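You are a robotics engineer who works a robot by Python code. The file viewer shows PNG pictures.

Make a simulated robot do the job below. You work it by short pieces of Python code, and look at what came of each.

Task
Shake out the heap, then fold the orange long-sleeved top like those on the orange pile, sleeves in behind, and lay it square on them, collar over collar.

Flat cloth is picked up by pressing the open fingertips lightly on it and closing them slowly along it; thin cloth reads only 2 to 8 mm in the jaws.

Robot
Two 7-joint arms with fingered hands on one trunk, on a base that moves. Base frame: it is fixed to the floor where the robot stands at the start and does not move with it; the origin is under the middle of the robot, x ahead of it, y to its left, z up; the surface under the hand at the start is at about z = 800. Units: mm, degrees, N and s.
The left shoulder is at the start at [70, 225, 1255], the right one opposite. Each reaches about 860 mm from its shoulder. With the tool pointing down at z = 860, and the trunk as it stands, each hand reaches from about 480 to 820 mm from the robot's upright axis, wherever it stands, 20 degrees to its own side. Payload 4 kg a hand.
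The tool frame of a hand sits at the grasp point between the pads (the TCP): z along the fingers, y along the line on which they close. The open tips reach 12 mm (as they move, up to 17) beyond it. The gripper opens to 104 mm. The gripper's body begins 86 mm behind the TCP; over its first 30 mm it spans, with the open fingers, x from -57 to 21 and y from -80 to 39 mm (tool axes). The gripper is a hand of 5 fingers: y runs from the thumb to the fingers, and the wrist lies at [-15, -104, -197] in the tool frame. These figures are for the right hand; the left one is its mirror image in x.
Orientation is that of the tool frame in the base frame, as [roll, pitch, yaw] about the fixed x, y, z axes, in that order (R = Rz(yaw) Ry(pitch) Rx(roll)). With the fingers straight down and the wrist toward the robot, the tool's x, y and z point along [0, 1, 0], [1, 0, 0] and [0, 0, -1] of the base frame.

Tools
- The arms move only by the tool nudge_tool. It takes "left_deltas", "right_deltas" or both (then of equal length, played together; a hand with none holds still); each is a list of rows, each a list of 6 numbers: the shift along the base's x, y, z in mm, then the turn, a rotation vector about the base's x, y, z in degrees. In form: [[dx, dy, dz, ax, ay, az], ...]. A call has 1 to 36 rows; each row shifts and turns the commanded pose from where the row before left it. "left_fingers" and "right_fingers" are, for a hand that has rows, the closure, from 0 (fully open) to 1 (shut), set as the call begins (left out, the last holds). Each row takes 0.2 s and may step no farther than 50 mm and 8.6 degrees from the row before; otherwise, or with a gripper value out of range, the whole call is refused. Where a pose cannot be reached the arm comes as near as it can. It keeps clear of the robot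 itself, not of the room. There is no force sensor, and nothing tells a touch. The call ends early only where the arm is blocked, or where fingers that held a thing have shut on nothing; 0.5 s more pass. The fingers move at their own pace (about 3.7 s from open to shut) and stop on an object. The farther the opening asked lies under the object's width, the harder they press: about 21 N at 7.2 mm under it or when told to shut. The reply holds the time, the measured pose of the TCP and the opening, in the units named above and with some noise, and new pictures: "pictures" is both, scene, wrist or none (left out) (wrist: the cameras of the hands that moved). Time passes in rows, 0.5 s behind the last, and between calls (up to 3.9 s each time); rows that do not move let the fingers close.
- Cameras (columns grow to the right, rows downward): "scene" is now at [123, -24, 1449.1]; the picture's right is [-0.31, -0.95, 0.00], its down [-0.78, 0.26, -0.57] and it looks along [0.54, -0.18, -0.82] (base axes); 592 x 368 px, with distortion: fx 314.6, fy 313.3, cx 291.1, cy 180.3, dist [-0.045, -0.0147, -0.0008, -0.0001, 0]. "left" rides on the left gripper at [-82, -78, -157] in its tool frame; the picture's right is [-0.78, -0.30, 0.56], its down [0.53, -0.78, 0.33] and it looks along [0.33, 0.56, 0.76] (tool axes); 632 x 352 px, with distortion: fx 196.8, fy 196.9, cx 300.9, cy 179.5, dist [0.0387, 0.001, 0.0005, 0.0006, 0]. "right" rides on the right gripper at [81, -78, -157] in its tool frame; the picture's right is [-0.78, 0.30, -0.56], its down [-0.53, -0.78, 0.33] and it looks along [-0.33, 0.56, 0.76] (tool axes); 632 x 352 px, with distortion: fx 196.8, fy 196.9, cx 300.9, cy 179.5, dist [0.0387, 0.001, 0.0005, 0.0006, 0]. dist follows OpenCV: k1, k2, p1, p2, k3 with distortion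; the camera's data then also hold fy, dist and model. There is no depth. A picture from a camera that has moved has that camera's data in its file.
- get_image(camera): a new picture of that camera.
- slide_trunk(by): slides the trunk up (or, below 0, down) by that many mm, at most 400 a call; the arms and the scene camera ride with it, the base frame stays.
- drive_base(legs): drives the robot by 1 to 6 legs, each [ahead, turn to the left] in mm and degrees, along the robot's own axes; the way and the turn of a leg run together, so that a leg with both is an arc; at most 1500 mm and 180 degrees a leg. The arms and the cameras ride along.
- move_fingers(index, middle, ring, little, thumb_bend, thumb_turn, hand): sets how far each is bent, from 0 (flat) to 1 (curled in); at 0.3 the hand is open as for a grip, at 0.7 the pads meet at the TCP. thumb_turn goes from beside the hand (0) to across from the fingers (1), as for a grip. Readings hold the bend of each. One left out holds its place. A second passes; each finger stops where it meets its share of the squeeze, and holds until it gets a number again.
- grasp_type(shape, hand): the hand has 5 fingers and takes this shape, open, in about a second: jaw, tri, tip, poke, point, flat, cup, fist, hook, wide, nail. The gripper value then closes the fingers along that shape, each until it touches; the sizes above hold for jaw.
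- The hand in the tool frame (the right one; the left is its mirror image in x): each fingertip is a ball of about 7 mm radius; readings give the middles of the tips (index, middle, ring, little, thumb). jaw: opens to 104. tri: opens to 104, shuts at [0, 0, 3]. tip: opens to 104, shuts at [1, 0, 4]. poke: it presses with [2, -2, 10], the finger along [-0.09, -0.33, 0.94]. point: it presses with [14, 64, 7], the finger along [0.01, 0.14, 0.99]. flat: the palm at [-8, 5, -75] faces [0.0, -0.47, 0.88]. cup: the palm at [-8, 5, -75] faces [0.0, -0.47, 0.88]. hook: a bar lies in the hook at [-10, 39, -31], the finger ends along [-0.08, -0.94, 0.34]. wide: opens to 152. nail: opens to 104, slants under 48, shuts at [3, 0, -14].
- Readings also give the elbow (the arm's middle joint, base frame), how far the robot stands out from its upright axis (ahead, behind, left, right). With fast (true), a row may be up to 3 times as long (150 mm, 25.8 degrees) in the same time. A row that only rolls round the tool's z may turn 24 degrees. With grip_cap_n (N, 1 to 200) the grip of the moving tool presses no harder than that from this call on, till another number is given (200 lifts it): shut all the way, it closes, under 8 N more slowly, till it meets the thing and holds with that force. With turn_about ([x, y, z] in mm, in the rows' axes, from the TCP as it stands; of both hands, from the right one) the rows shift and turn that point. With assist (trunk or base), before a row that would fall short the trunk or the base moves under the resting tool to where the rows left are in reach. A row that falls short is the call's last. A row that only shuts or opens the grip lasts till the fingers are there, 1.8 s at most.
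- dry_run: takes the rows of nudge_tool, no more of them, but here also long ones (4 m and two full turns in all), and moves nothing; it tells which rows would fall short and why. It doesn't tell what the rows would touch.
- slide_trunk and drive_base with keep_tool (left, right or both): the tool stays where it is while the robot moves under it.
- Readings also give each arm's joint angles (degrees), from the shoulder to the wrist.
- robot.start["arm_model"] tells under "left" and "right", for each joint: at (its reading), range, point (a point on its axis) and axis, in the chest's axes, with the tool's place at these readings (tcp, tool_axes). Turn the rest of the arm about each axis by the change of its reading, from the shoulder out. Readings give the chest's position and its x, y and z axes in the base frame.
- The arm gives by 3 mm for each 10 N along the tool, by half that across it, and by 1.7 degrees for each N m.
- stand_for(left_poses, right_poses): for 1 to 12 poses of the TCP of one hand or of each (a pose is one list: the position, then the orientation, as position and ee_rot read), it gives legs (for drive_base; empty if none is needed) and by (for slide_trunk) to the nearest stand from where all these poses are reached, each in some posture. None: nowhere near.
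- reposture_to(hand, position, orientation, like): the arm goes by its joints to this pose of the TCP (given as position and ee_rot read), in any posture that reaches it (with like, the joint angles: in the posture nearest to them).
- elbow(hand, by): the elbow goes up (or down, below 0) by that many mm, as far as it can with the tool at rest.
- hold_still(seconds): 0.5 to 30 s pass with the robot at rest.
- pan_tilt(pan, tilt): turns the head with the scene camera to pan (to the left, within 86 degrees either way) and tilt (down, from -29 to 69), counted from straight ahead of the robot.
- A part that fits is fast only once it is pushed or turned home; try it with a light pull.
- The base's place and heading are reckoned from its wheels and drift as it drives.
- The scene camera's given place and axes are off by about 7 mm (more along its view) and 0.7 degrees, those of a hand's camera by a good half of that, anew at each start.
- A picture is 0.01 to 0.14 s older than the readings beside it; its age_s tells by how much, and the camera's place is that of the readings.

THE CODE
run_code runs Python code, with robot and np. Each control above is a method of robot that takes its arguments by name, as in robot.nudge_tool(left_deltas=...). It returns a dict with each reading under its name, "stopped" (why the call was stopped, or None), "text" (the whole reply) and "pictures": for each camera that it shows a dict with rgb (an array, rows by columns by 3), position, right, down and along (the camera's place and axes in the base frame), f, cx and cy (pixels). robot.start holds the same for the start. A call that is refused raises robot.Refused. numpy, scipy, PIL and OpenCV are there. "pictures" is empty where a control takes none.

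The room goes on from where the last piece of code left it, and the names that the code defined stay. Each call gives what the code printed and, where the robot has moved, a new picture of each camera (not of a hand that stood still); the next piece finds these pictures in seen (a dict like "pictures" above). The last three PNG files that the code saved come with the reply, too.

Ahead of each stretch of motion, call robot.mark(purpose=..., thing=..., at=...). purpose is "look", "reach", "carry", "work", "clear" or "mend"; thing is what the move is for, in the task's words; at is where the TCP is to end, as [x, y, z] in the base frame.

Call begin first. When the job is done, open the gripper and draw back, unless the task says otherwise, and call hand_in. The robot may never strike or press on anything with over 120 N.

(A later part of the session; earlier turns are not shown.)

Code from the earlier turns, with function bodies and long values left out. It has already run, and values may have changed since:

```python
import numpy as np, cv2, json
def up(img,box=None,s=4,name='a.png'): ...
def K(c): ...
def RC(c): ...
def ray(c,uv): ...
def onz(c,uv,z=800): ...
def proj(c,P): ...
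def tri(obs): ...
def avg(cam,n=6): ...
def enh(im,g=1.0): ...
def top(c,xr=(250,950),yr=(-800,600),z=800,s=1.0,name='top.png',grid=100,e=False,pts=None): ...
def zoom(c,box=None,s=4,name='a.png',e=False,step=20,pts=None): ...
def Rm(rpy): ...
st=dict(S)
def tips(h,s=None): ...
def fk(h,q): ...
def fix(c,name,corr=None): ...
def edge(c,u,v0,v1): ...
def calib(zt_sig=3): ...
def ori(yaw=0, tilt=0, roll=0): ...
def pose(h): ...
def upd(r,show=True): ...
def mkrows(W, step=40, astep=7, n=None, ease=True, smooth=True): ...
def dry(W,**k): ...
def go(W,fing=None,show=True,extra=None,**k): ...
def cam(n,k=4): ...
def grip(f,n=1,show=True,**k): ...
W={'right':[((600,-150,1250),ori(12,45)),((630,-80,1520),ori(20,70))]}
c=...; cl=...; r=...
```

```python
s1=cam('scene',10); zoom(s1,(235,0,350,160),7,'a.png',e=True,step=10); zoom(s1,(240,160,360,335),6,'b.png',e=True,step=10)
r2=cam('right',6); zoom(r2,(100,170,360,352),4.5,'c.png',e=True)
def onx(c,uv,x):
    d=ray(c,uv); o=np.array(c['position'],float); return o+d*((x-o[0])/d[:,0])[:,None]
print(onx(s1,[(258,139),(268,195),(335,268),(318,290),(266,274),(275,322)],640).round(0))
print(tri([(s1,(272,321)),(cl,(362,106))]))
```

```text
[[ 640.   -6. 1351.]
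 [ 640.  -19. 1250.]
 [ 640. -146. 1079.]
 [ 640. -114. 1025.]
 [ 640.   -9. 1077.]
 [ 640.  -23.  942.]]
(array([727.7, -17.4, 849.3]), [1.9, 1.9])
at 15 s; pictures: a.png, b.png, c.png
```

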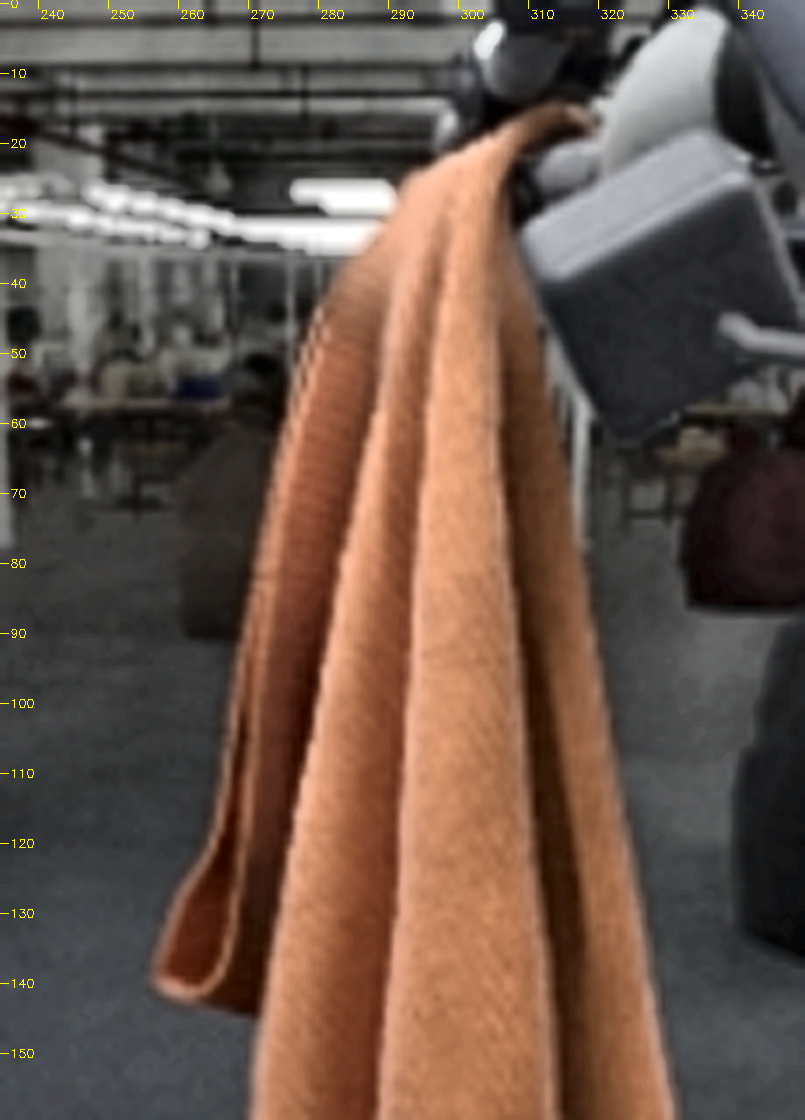

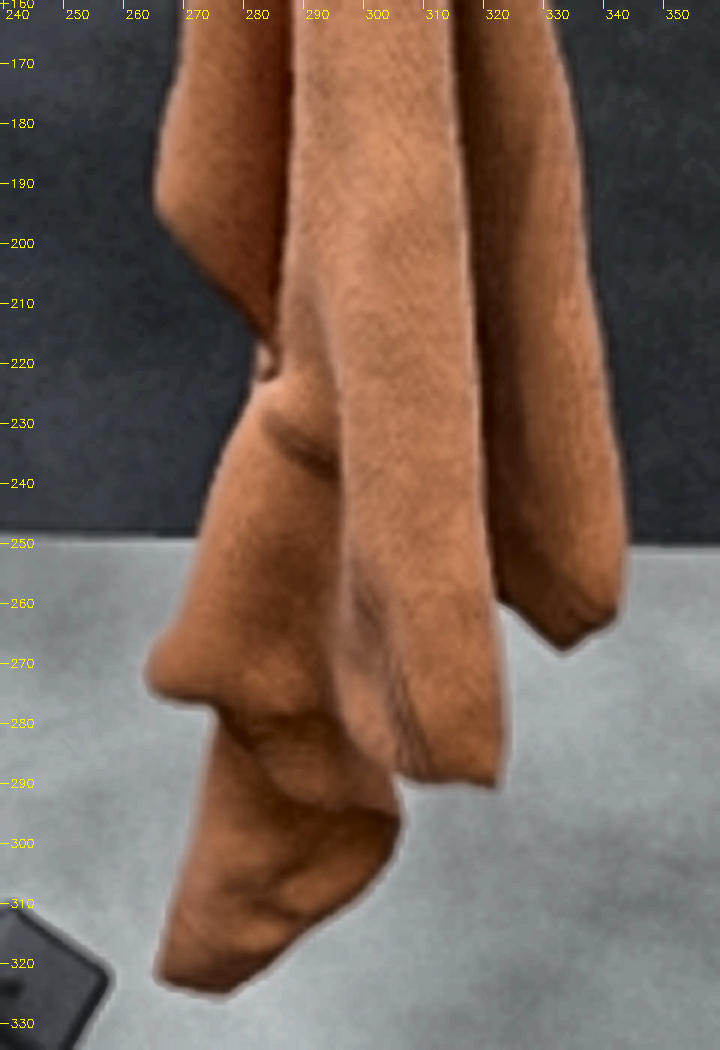

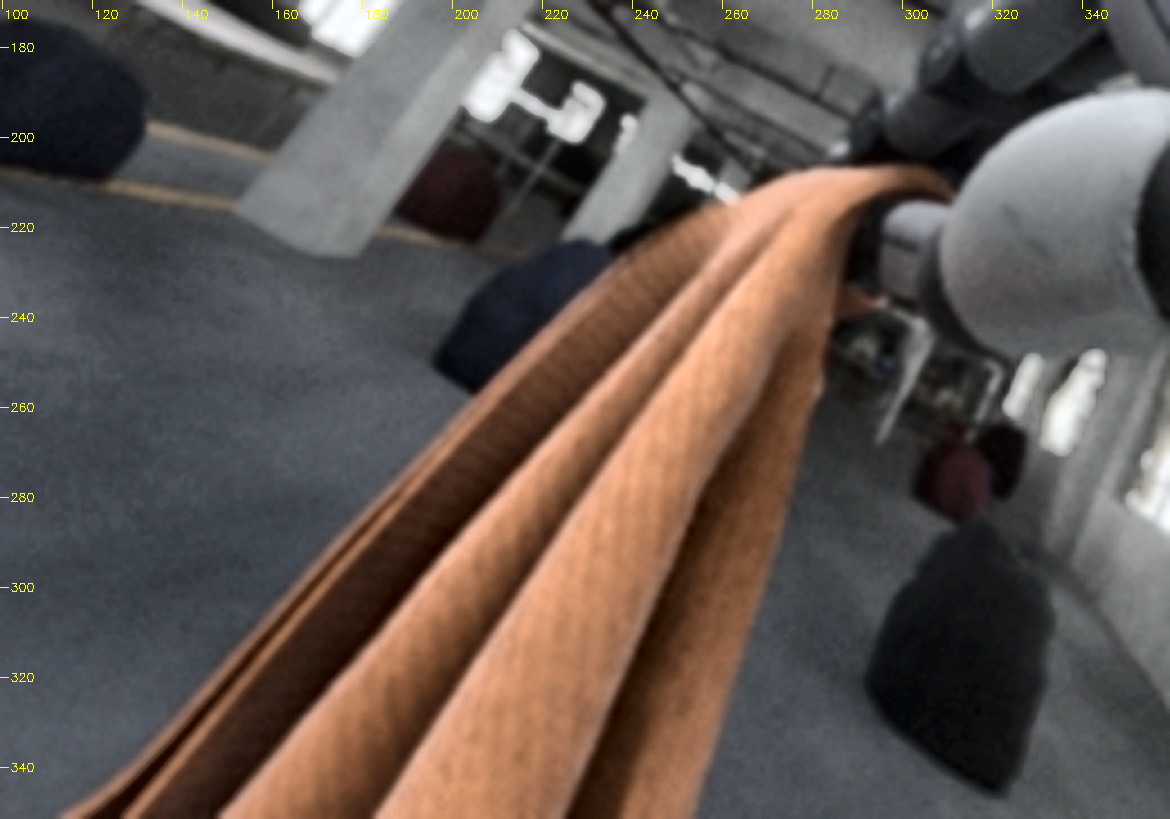

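```python
def epi(c1,uv1,c2,uvs):
    # ray of c1 against plane through c2's two pixels
    d=ray(c2,uvs); n=np.cross(d[0],d[1]); o=c1['position']; e=ray(c1,uv1)[0]
    return o+e*((c2['position']-o)@n/(e@n))
for uv in [(269,90),(266,115),(258,139)]: print(epi(s1,uv,r2,[(190,286),(113,351)]).round(0))
W={'left':[((560,150,1170),ori(10,5,-35)),((640,120,1330),ori(25,0,-75))]}
r=dry(W)
```

```text
[ 681.  -27. 1421.]
[ 618.  -20. 1394.]
[ 613.   -6. 1359.]
13 rows: every row is in reach
left fingertips at the last pose, as now bent (base frame): [[694.0, 141.0, 1335.0], [693.0, 144.0, 1319.0], [691.0, 152.0, 1303.0], [679.0, 171.0, 1294.0], [587.0, 93.0, 1330.0]]
at 15 s; pictures: scene
```

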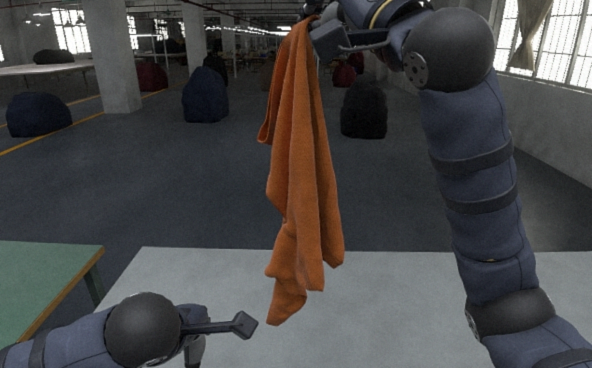

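```python
robot.mark(purpose='reach',thing='other hem corner of the orange top',at=[640,120,1330])
r=go(W,{'left':0.3})
s2=cam('scene',6); l2=cam('left',6)
zoom(s2,(150,0,360,200),5,'a.png',e=True,step=10); zoom(l2,(200,0,560,352),3,'b.png',e=True)
```

```text
t 18.1 stopped: None | chest [0.3, 0.1, 1255.7] base [-0.1, -4.5, -0.1]
  left [639.6, 120.2, 1330.3] [-179.6, 74.8, 115.5] w 74.2 q [63.6, 38.3, -31.1, 108.0, 48.3, -61.8, 102.4] elb [315.0, 421.0, 1153.0]
  right [630.0, -80.4, 1518.8] [109.8, 0.1, 110.1] w 0.0 q [77.5, 13.0, -21.5, 103.2, 19.1, -63.0, 23.3] elb [390.0, -292.0, 1204.0]
at 19 s; pictures: scene, left, a.png, b.png
```

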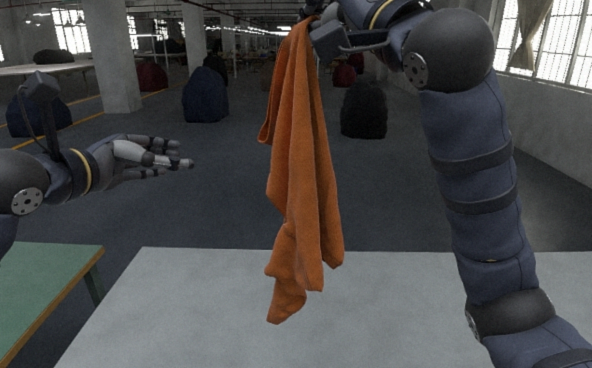

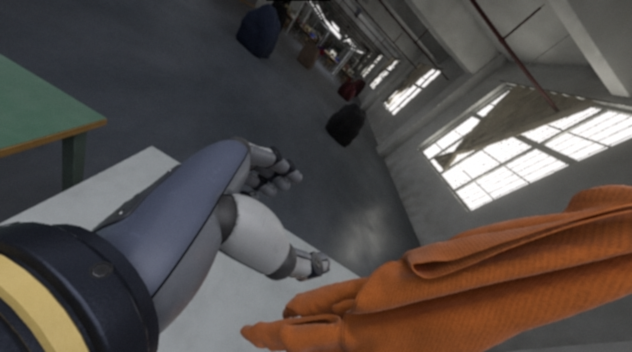

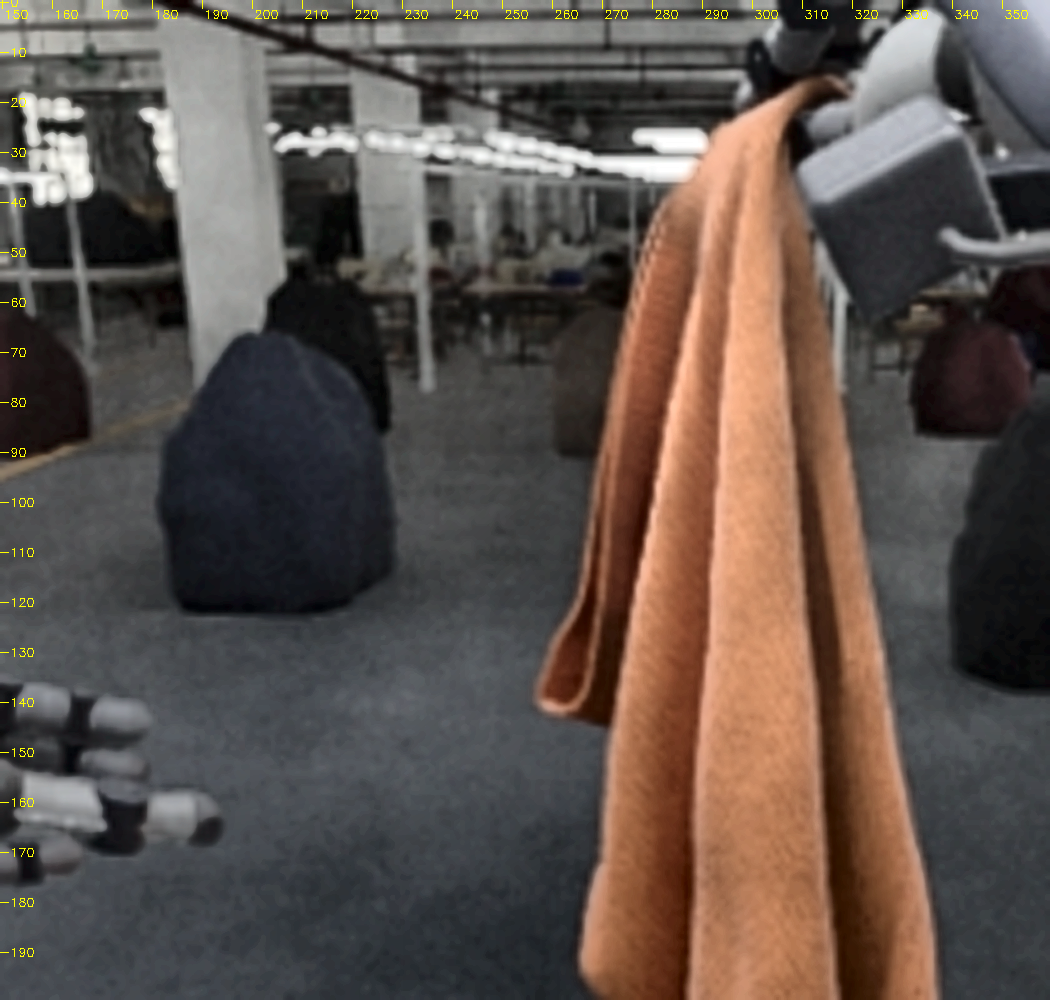

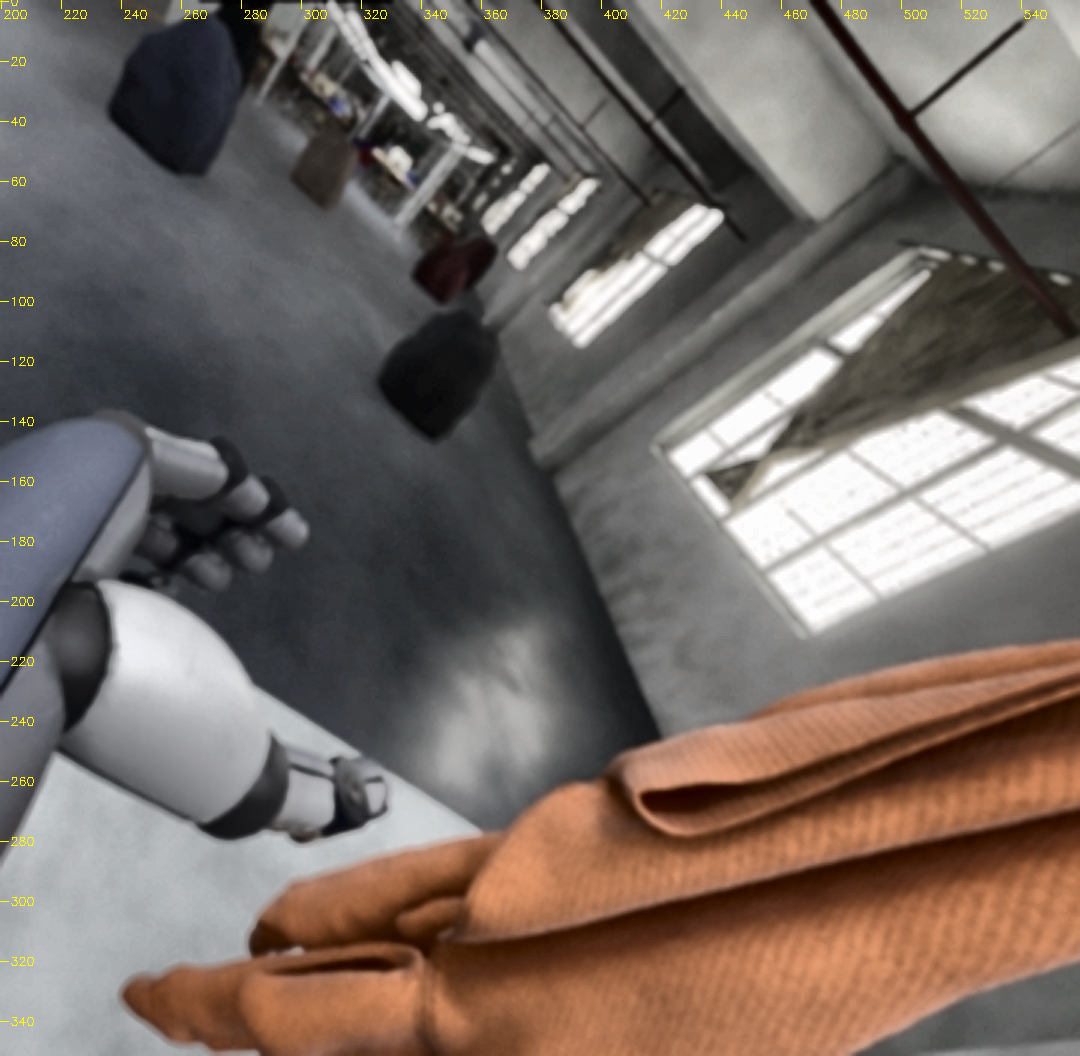

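```python
zoom(l2,(380,180,632,330),5.5,'a.png',e=True,step=10)
print('loop left',tri([(s2,(257.5,139)),(l2,(411,262))]))
print('loop bottom',tri([(s2,(262,142)),(l2,(415,272))]))
print('loop right',tri([(s2,(266.5,138)),(l2,(425,278))]))
for uv in [(257.5,139),(264,122),(267,105),(270,85)]: print('far layer',epi(s2,uv,l2,[(440,260),(520,237)]).round(0))
for uv in [(267,135),(268,122),(270,105)]: print('near layer',epi(s2,uv,l2,[(440,276),(500,248)]).round(0))
print('side',epi(s2,(271,144),l2,[(411,265),(402,256)]).round(0), epi(l2,(402,256),s2,[(260,142),(271,144)]).round(0))
print('fold',tri([(s2,(266,193)),(l2,(352,312))]))
print(l2['position'],s2['position'])
```

```text
loop left (array([ 630.2,   -5.6, 1355. ]), [0.5, 0.5])
loop bottom (array([ 623.2,  -12.4, 1352. ]), [0.4, 0.4])
loop right (array([ 618.3,  -19. , 1357.9]), [1.3, 1.3])
far layer [ 624.   -6. 1356.]
far layer [ 627.  -17. 1382.]
far layer [ 628.  -22. 1407.]
far layer [ 628.  -27. 1436.]
near layer [ 615.  -20. 1365.]
near layer [ 619.  -22. 1384.]
near layer [ 623.  -26. 1408.]
side [ 654.  -27. 1338.] [ 654.  -30. 1337.]
fold (array([ 608.6,  -12.7, 1265.9]), [4.7, 4.7])
[ 516.63331796  202.35356425 1447.52653271] [ 155.14095079   -9.93827837 1496.80377124]
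at 19 s; pictures: a.png
```

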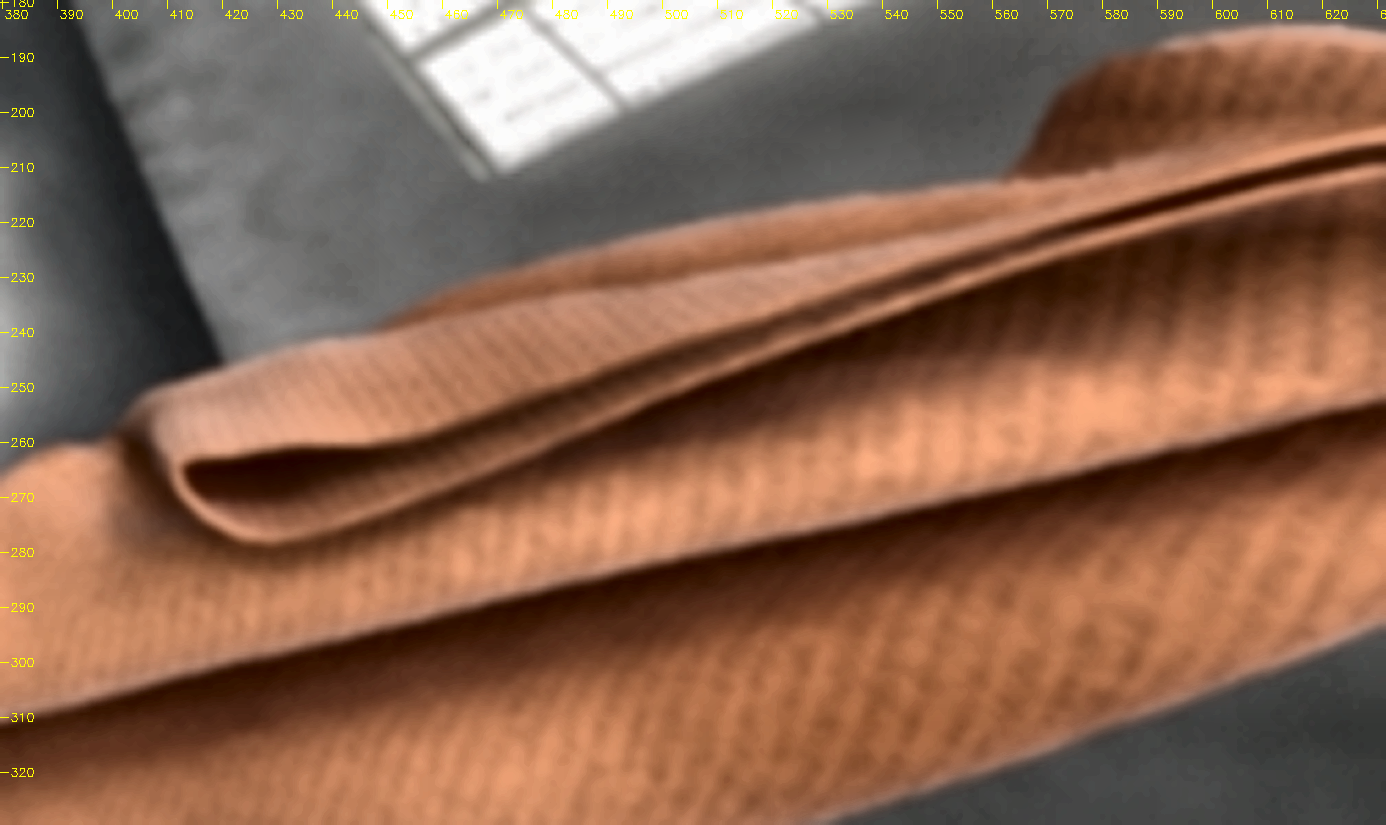

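```python
for z in (1350,1370,1390):
    a=onz(l2,[(u,312-(u-352)*0.215) for u in range(380,560,5)],z); 
    b=onz(s2,[(272.3,150),(274,135),(276,118),(279,98)],z)
    print(z); print(a[::4].round(0)[:,:2].tolist()); print(b.round(0)[:,:2].tolist())
for uv in [(272.3,150),(274,135),(276,118),(279,98)]: print(epi(s2,uv,l2,[(400,303),(560,266)]).round(0))
for uv in [(289,150),(290,135),(291,118)]: print(epi(s2,uv,l2,[(400,303),(560,266)]).round(0))
```

```text
1350
[[575.0, 59.0], [586.0, 30.0], [599.0, -6.0], [616.0, -54.0], [640.0, -120.0], [675.0, -215.0], [730.0, -365.0], [830.0, -638.0], [1067.0, -1281.0]]
[[588.0, -26.0], [665.0, -33.0], [789.0, -43.0], [1027.0, -65.0]]
1370
[[563.0, 89.0], [571.0, 66.0], [582.0, 37.0], [596.0, -2.0], [615.0, -54.0], [642.0, -130.0], [686.0, -249.0], [766.0, -466.0], [954.0, -977.0]]
[[529.0, -24.0], [596.0, -30.0], [703.0, -39.0], [908.0, -58.0]]
1390
[[551.0, 118.0], [557.0, 101.0], [565.0, 79.0], [575.0, 51.0], [589.0, 12.0], [610.0, -44.0], [642.0, -133.0], [702.0, -293.0], [841.0, -673.0]]
[[470.0, -22.0], [526.0, -27.0], [616.0, -34.0], [790.0, -50.0]]
[ 606.  -27. 1344.]
[ 606.  -30. 1367.]
[ 607.  -34. 1392.]
[ 607.  -39. 1421.]
[ 616.  -53. 1339.]
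[ 616.  -55. 1363.]
[ 615.  -56. 1390.]
at 19 s; pictures: none, as the robot has not moved
```

```python
RL=ori(53,0,-97); G=np.array([637,-18,1368.]); pre=G-48*RL[:,2]
W={'left':[((595,60,1345),ori(40,0,-88)),(pre,RL)]}
r=dry(W); print(RL.round(2))
if 'every row' in r['text']:
    robot.mark(purpose='reach',thing='other hem corner of the orange top',at=G.tolist())
    r=go(W,{'left':0.68},step=30)
    s3=cam('scene',4); l3=cam('left',4)
    T=[G+RL@np.array(p) for p in [(0,-23,3),(-6,23,4),(0,0,0)]]
    zoom(s3,(200,60,340,200),7,'a.png',e=True,step=10,pts=T); zoom(l3,(240,130,480,310),5,'b.png',e=True,pts=T)
```

```text
7 rows: every row is in reach
left fingertips at the last pose, as now bent (base frame): [[628.0, 44.0, 1369.0], [630.0, 42.0, 1352.0], [628.0, 44.0, 1335.0], [619.0, 48.0, 1319.0], [575.0, -26.0, 1362.0]]
[[ 0.1   0.6   0.79]
 [-0.07  0.8  -0.6 ]
 [-0.99  0.    0.12]]
t 20.5 stopped: None | chest [0.4, -0.1, 1255.1] base [-0.1, -4.5, -0.1]
  left [599.5, 10.4, 1362.1] [0.8, 83.0, -36.5] w 32.0 q [60.8, 9.9, -45.9, 117.6, -18.2, -86.0, 139.3] elb [363.0, 268.0, 1107.0]
  right [630.0, -80.7, 1518.9] [109.8, 0.1, 110.1] w 0.0 q [77.6, 13.0, -21.5, 103.1, 19.1, -63.0, 23.3] elb [390.0, -292.0, 1204.0]
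at 20 s; pictures: scene, left, a.png, b.png
```

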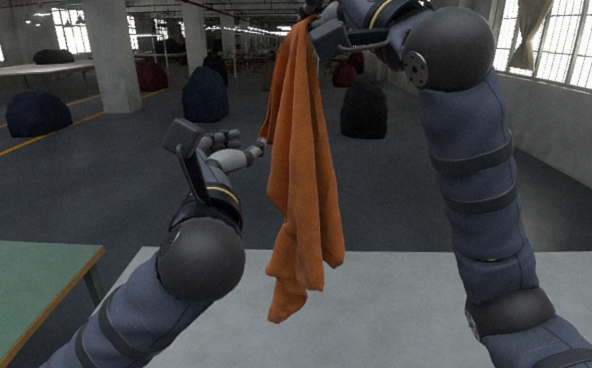

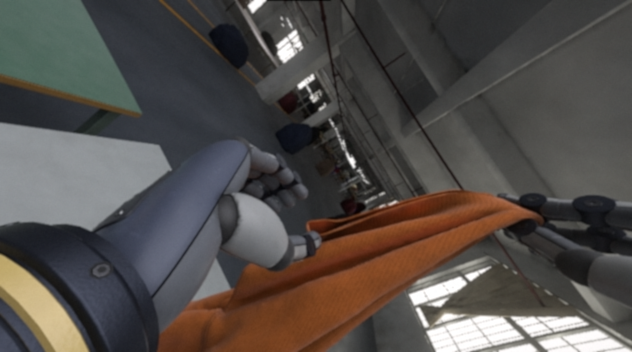

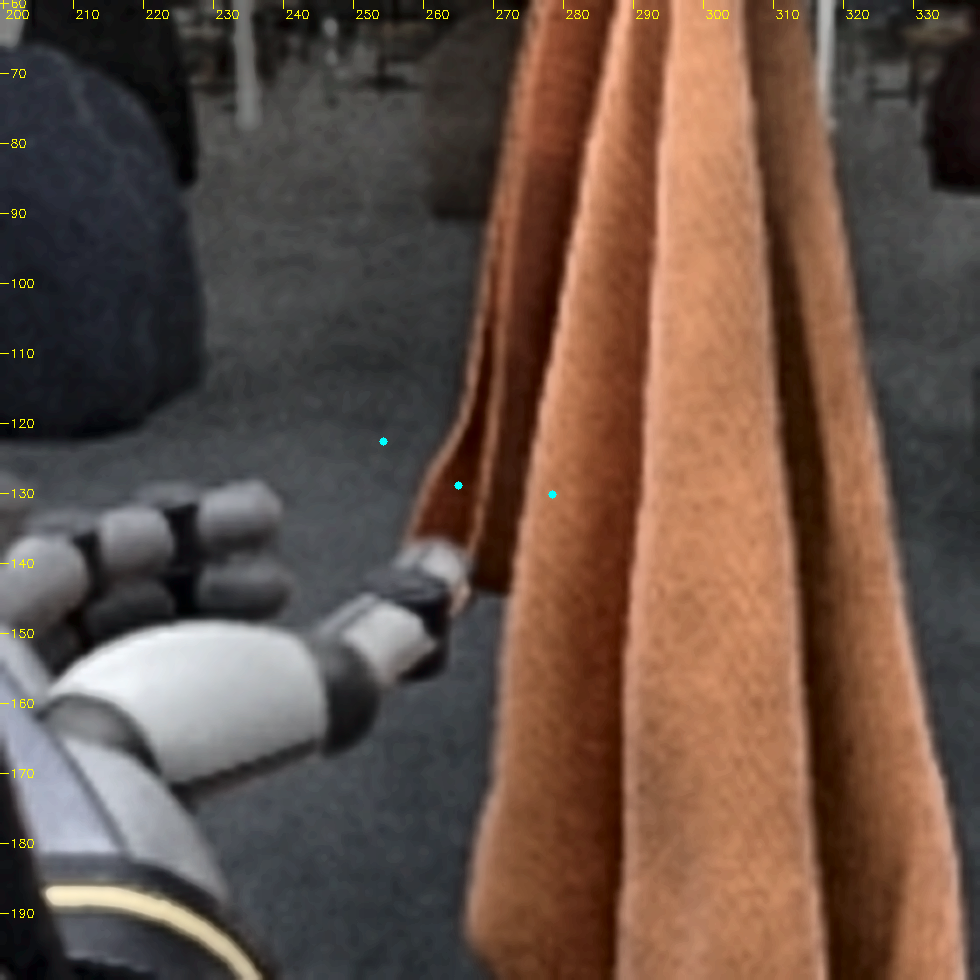

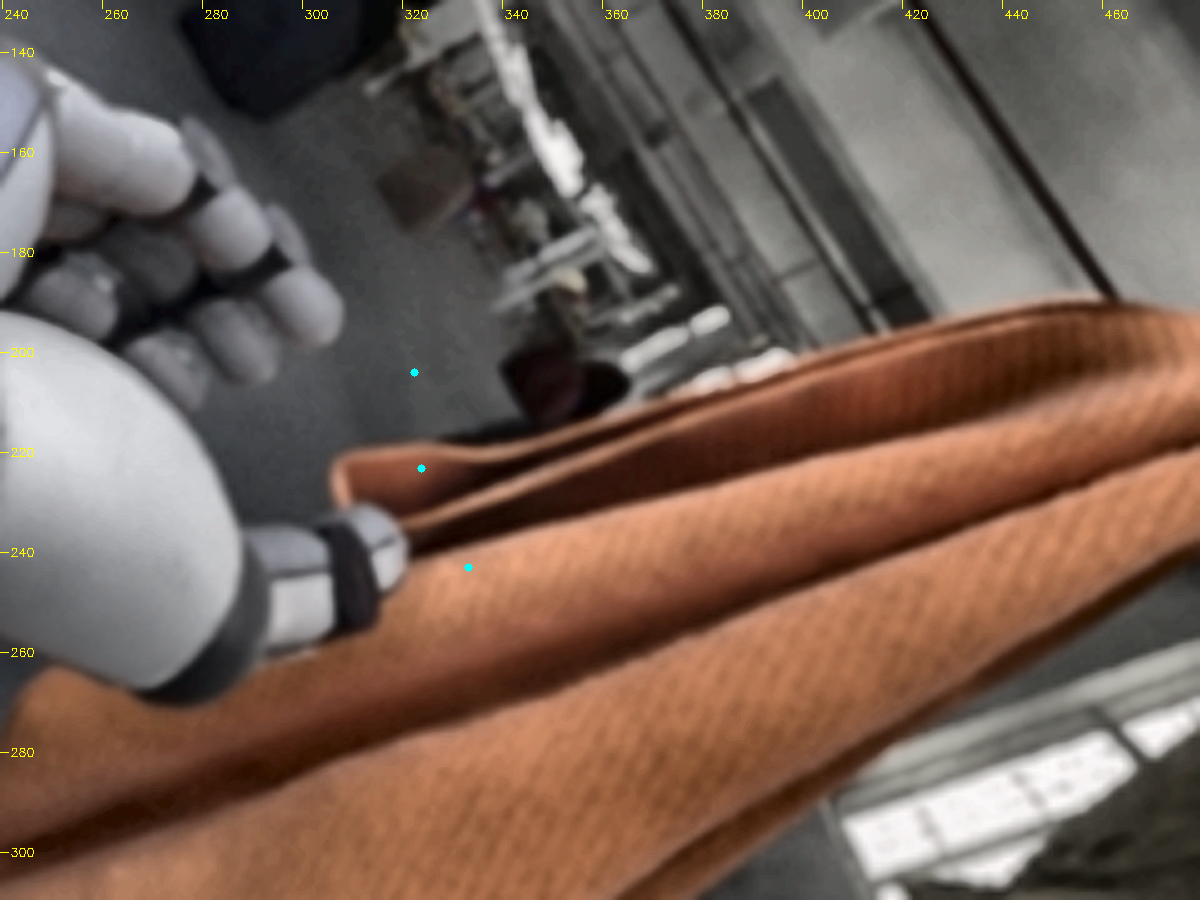

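```python
r=go({'left':[((622,-9,1366),RL),((639,-15,1368),RL)]},step=15)
l4=cam('left',3); zoom(l4,(240,150,400,290),7,'a.png',e=True)
s4=cam('scene',3); zoom(s4,(220,90,320,180),9,'b.png',e=True,step=10)
```

```text
t 22.0 stopped: None | chest [0.4, -0.1, 1255.1] base [-0.1, -4.5, -0.1]
  left [638.7, -14.9, 1367.8] [-0.1, 83.0, -36.9] w 32.0 q [63.8, 5.9, -46.8, 106.9, -19.4, -81.0, 141.3] elb [372.0, 244.0, 1122.0]
  right [630.0, -80.7, 1518.9] [109.8, 0.1, 110.1] w 0.0 q [77.6, 13.0, -21.5, 103.1, 19.1, -63.0, 23.3] elb [390.0, -292.0, 1204.0]
at 24 s; pictures: scene, left, a.png, b.png
```

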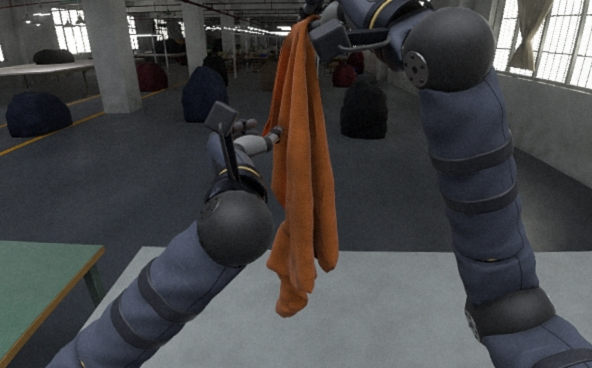

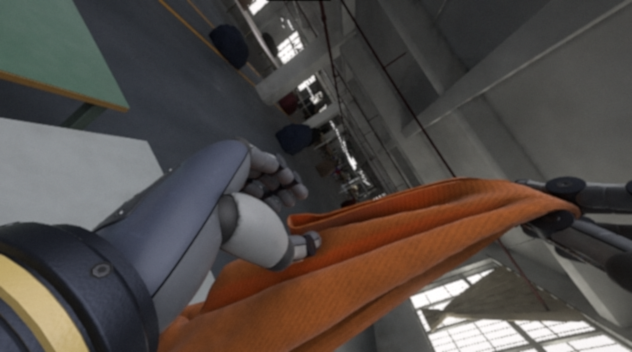

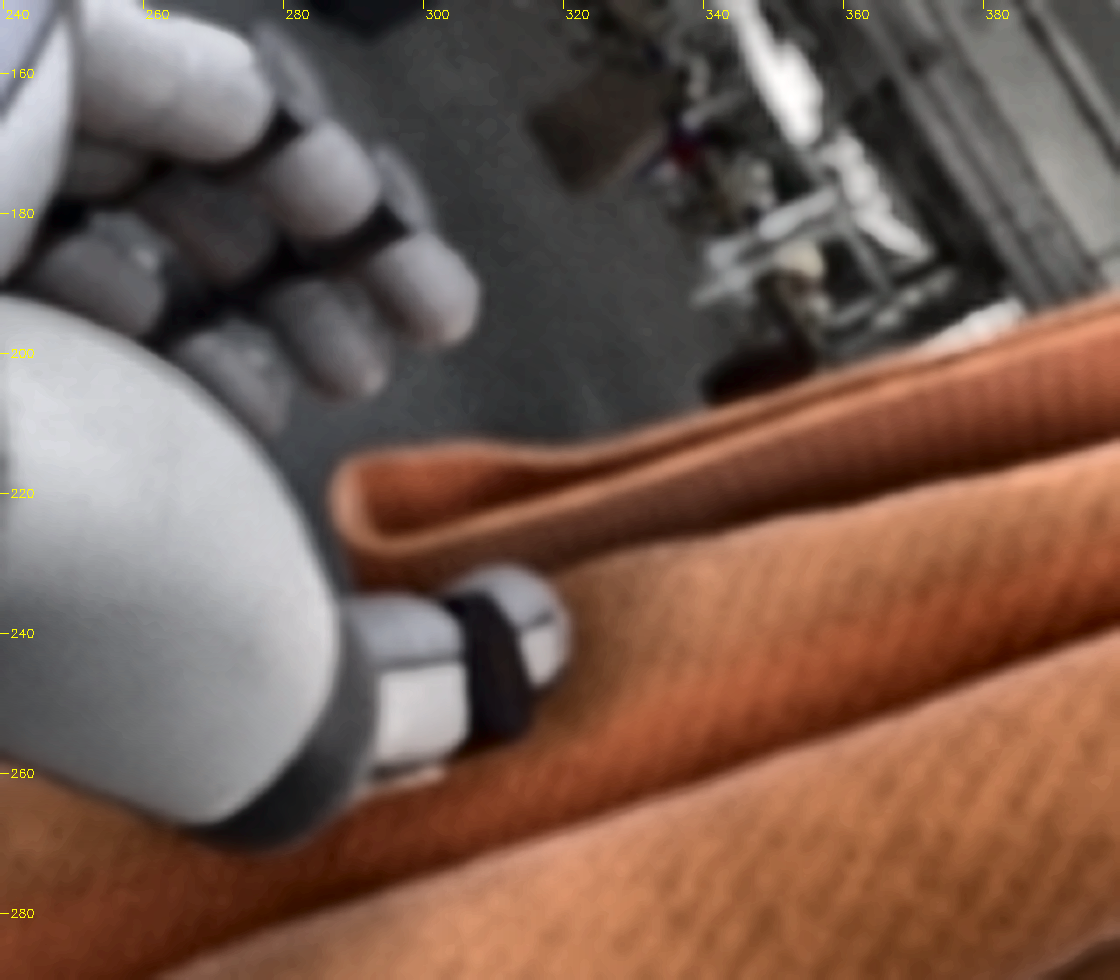

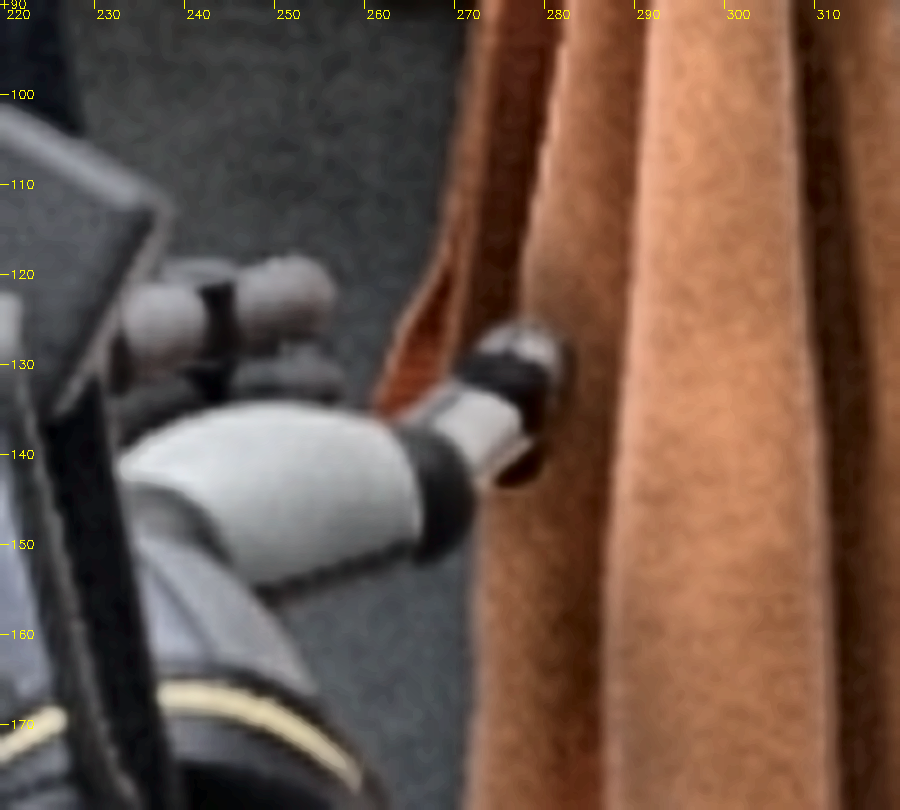

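```python
l4=cam('left',4); s4=cam('scene',4)
def tool(h,P):
    p,R=pose(h); return ((np.array(P)-p)@R).round(1)
for uv in [(296,228),(310,224),(325,218)]:
    P=epi(l4,uv,s4,[(269,131),(271,112)]); print('near',P.round(0),tool('left',P))
for uv in [(289,215),(303,212.5)]:
    P=epi(l4,uv,s4,[(261.5,135),(265,124)]); print('far',P.round(0),tool('left',P))
zoom(l4,(240,150,400,290),7,'a.png',e=True);zoom(s4,(220,90,320,180),9,'b.png',e=True,step=10)
```

```text
near [ 637.  -23. 1358.] [10.1 -7.8  2.4]
near [ 633.  -25. 1373.] [ -5.2 -11.5   2.3]
near [ 635.  -27. 1388.] [-19.  -11.8   7.1]
far [ 652.  -12. 1353.] [15.9 10.3  6.8]
far [ 654.  -17. 1366.] [ 3.   7.5 12.9]
at 25 s; pictures: a.png, b.png
```

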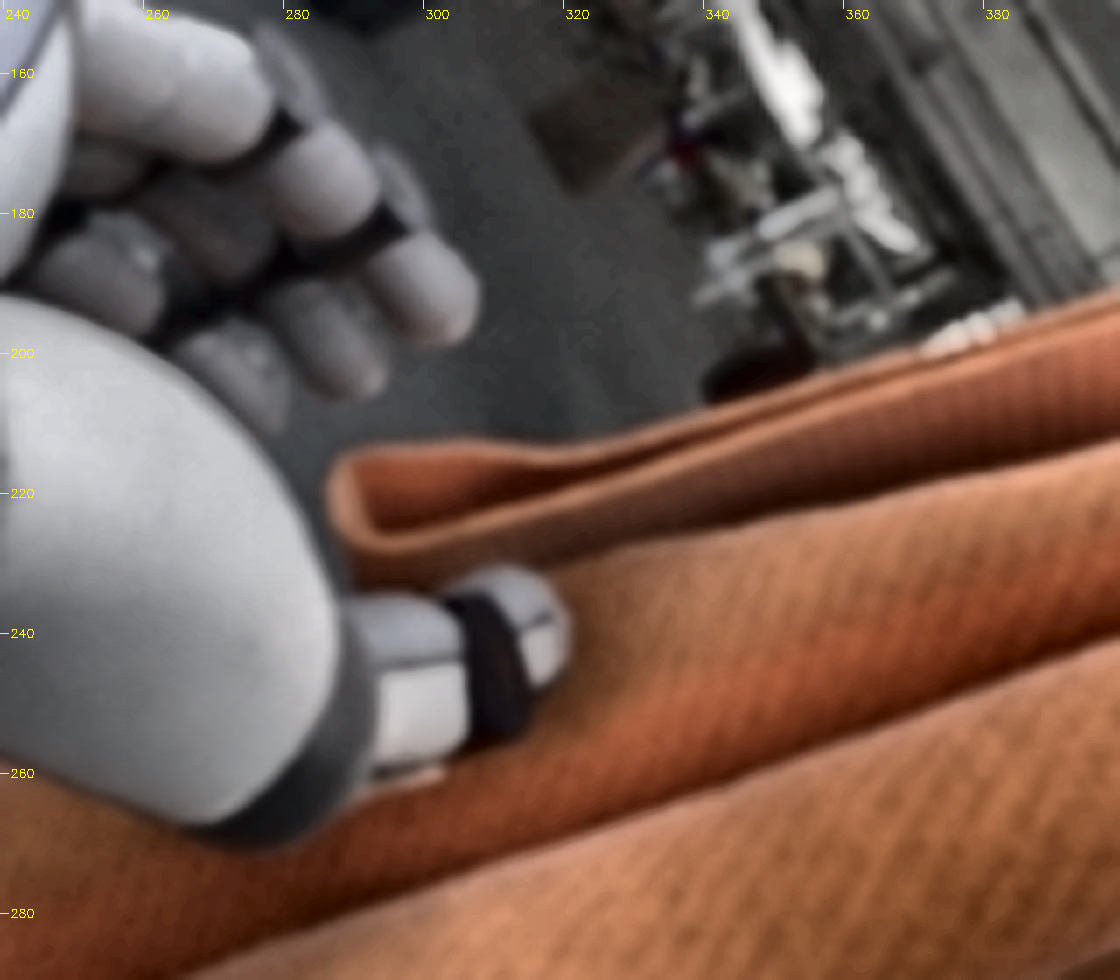

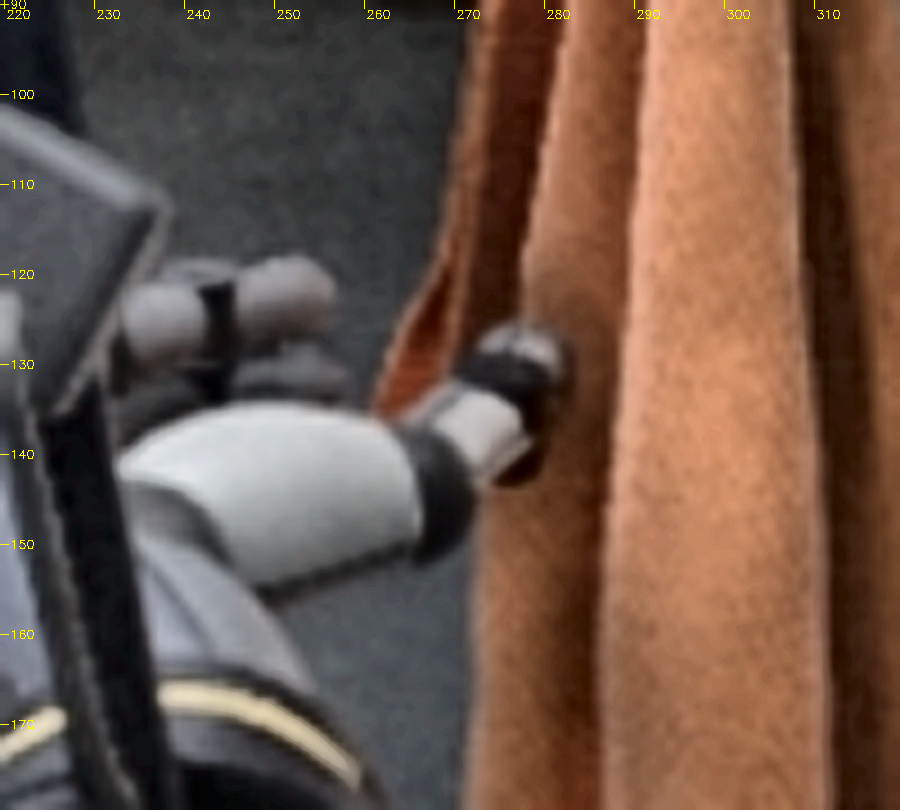

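```python
p,R=pose('left')
r=go({'left':[(p+RL@np.array([1,2,3]),RL),(p+RL@np.array([2,2,17]),RL)]},{'left':0.76},step=8)
l5=cam('left',3); zoom(l5,(240,150,400,290),7,'a.png',e=True)
s5=cam('scene',3); zoom(s5,(220,90,320,180),9,'b.png',e=True,step=10)
```

```text
t 25.9 stopped: None | chest [0.4, -0.2, 1255.3] base [-0.1, -4.5, -0.1]
  left [653.8, -24.3, 1367.5] [0.7, 83.0, -36.1] w 24.1 q [65.1, 4.9, -47.5, 102.7, -19.7, -78.8, 142.8] elb [375.0, 238.0, 1128.0]
  right [630.0, -80.8, 1518.8] [109.8, 0.1, 110.2] w 0.0 q [77.6, 13.0, -21.5, 103.1, 19.1, -63.0, 23.3] elb [390.0, -292.0, 1204.0]
at 28 s; pictures: scene, left, a.png, b.png
```

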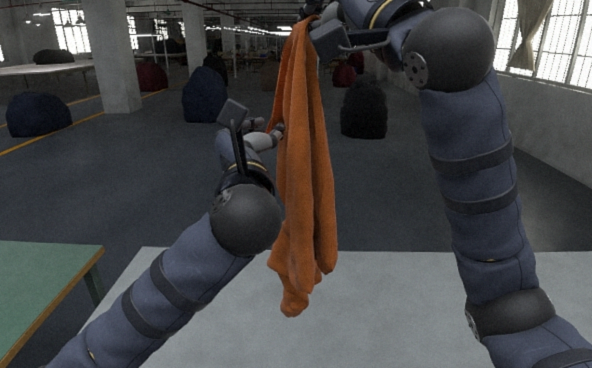

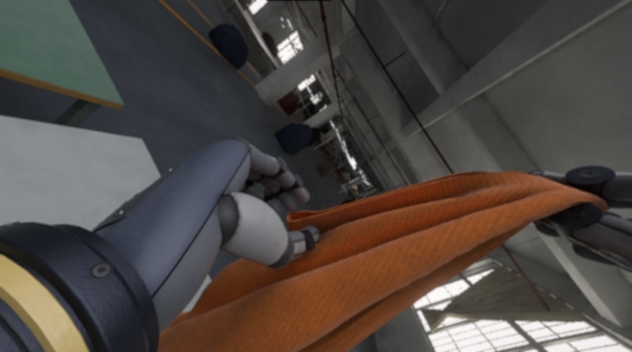

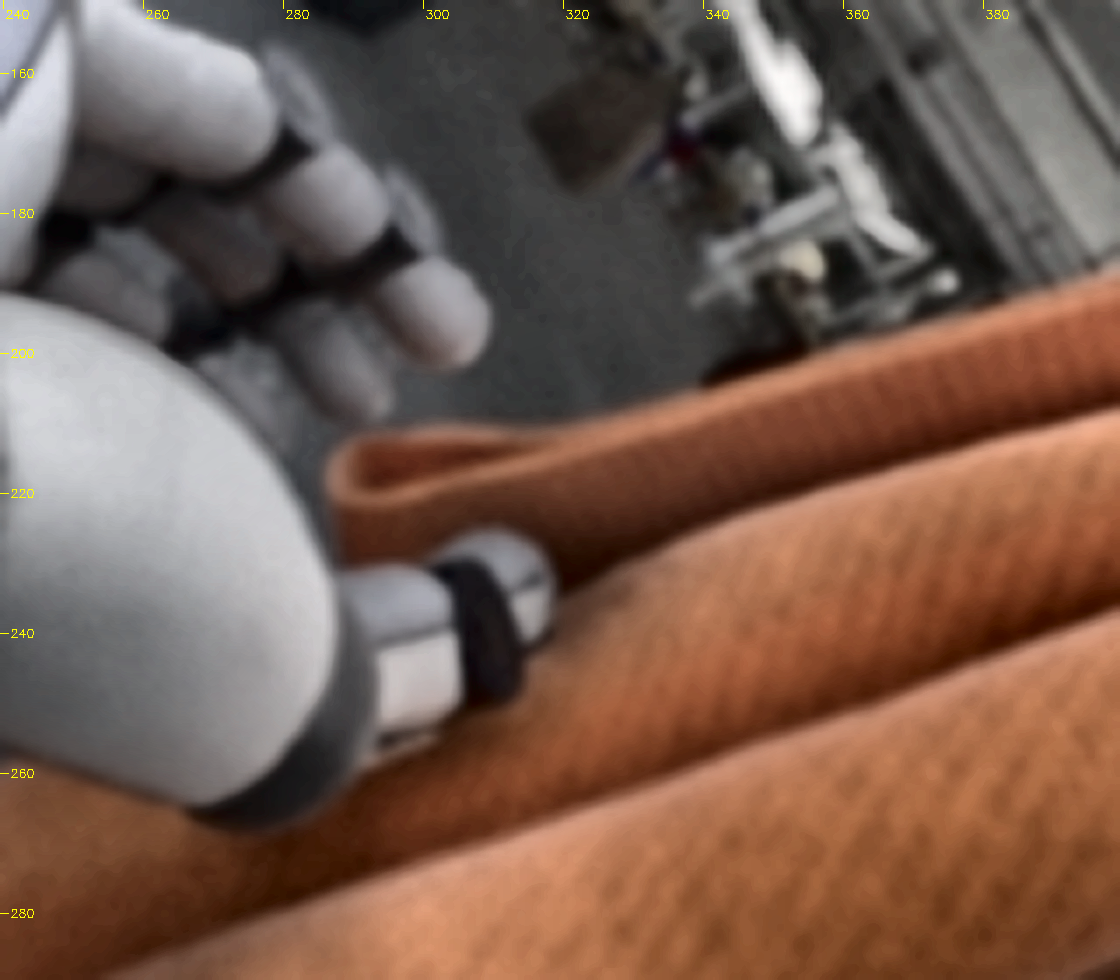

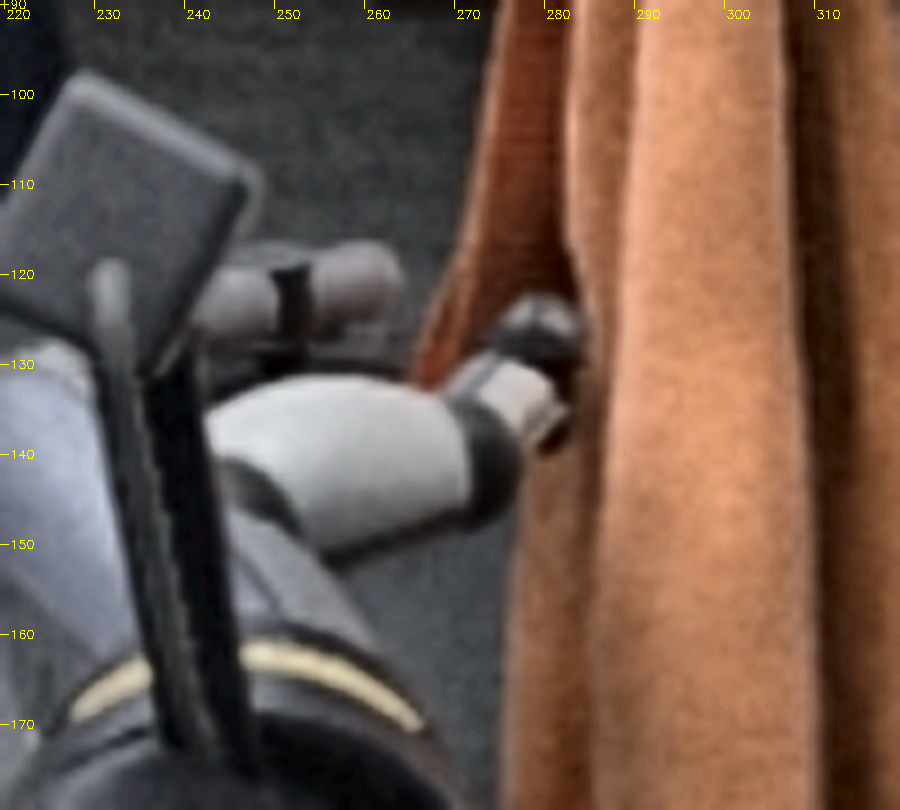

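```python
l5=cam('left',4); s5=cam('scene',6)
zoom(s5,(250,100,300,150),18,'b.png',e=False,step=5,pts=tips('left'))
for uv in [(293,220),(305,217.5),(320,213)]:
    P=epi(l5,uv,s5,[(268.3,131),(271,119)]); print('near',P.round(0),tool('left',P))
for uv in [(290,212),(303,211)]:
    P=epi(l5,uv,s5,[(265.5,131),(268,123)]); print('far',P.round(0),tool('left',P))
print(st['left_fingertips'])
```

```text
near [ 645.  -23. 1362.] [ 4.8 -4.2 -8.1]
near [ 644.  -26. 1373.] [-6.7 -7.4 -6.4]
near [ 647.  -30. 1386.] [-18.9  -7.9   0.4]
far [ 666.  -19. 1355.] [12.9 11.7  4.8]
far [ 659.  -23. 1370.] [-1.8  4.4  3.9]
[[-5.2, 18.8, 3.5], [11.5, 20.3, 4.3], [26.8, 20.3, 0.0], [43.0, 22.3, -12.0], [0.0, -19.8, 4.0]]
at 29 s; pictures: b.png
```

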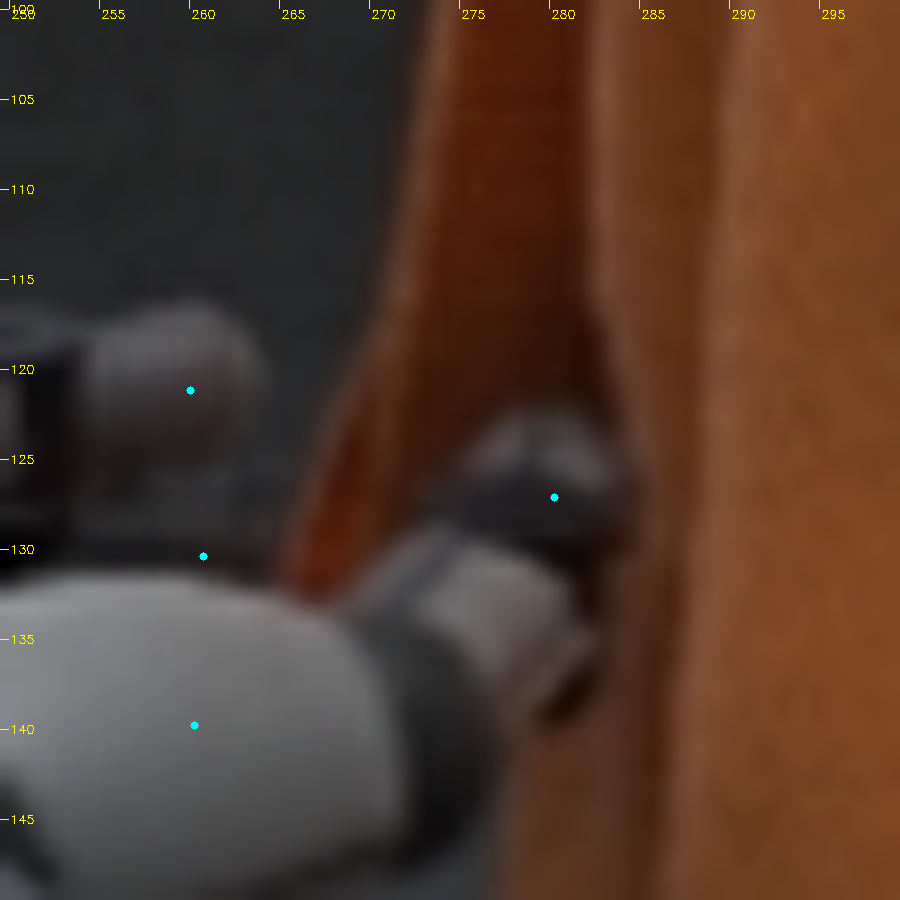

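```python
p,R=pose('left')
r=go({'left':[(p+RL@np.array([0,1,16]),RL)]},n=1)
l5=cam('left',3); zoom(l5,(240,150,400,290),7,'a.png',e=True)
s5=cam('scene',3); zoom(s5,(250,100,300,150),18,'b.png',step=5)
```

```text
t 29.5 stopped: None | chest [0.8, -0.7, 1255.3] base [-0.1, -4.5, -0.1]
  left [667.3, -33.9, 1369.5] [0.0, 83.1, -37.3] w 24.3 q [66.0, 3.4, -47.3, 99.0, -19.7, -76.5, 143.1] elb [377.0, 230.0, 1133.0]
  right [630.6, -81.6, 1518.5] [109.8, 0.1, 110.2] w 0.0 q [77.6, 13.0, -21.5, 103.1, 19.1, -63.0, 23.3] elb [390.0, -292.0, 1204.0]
at 31 s; pictures: scene, left, a.png, b.png
```

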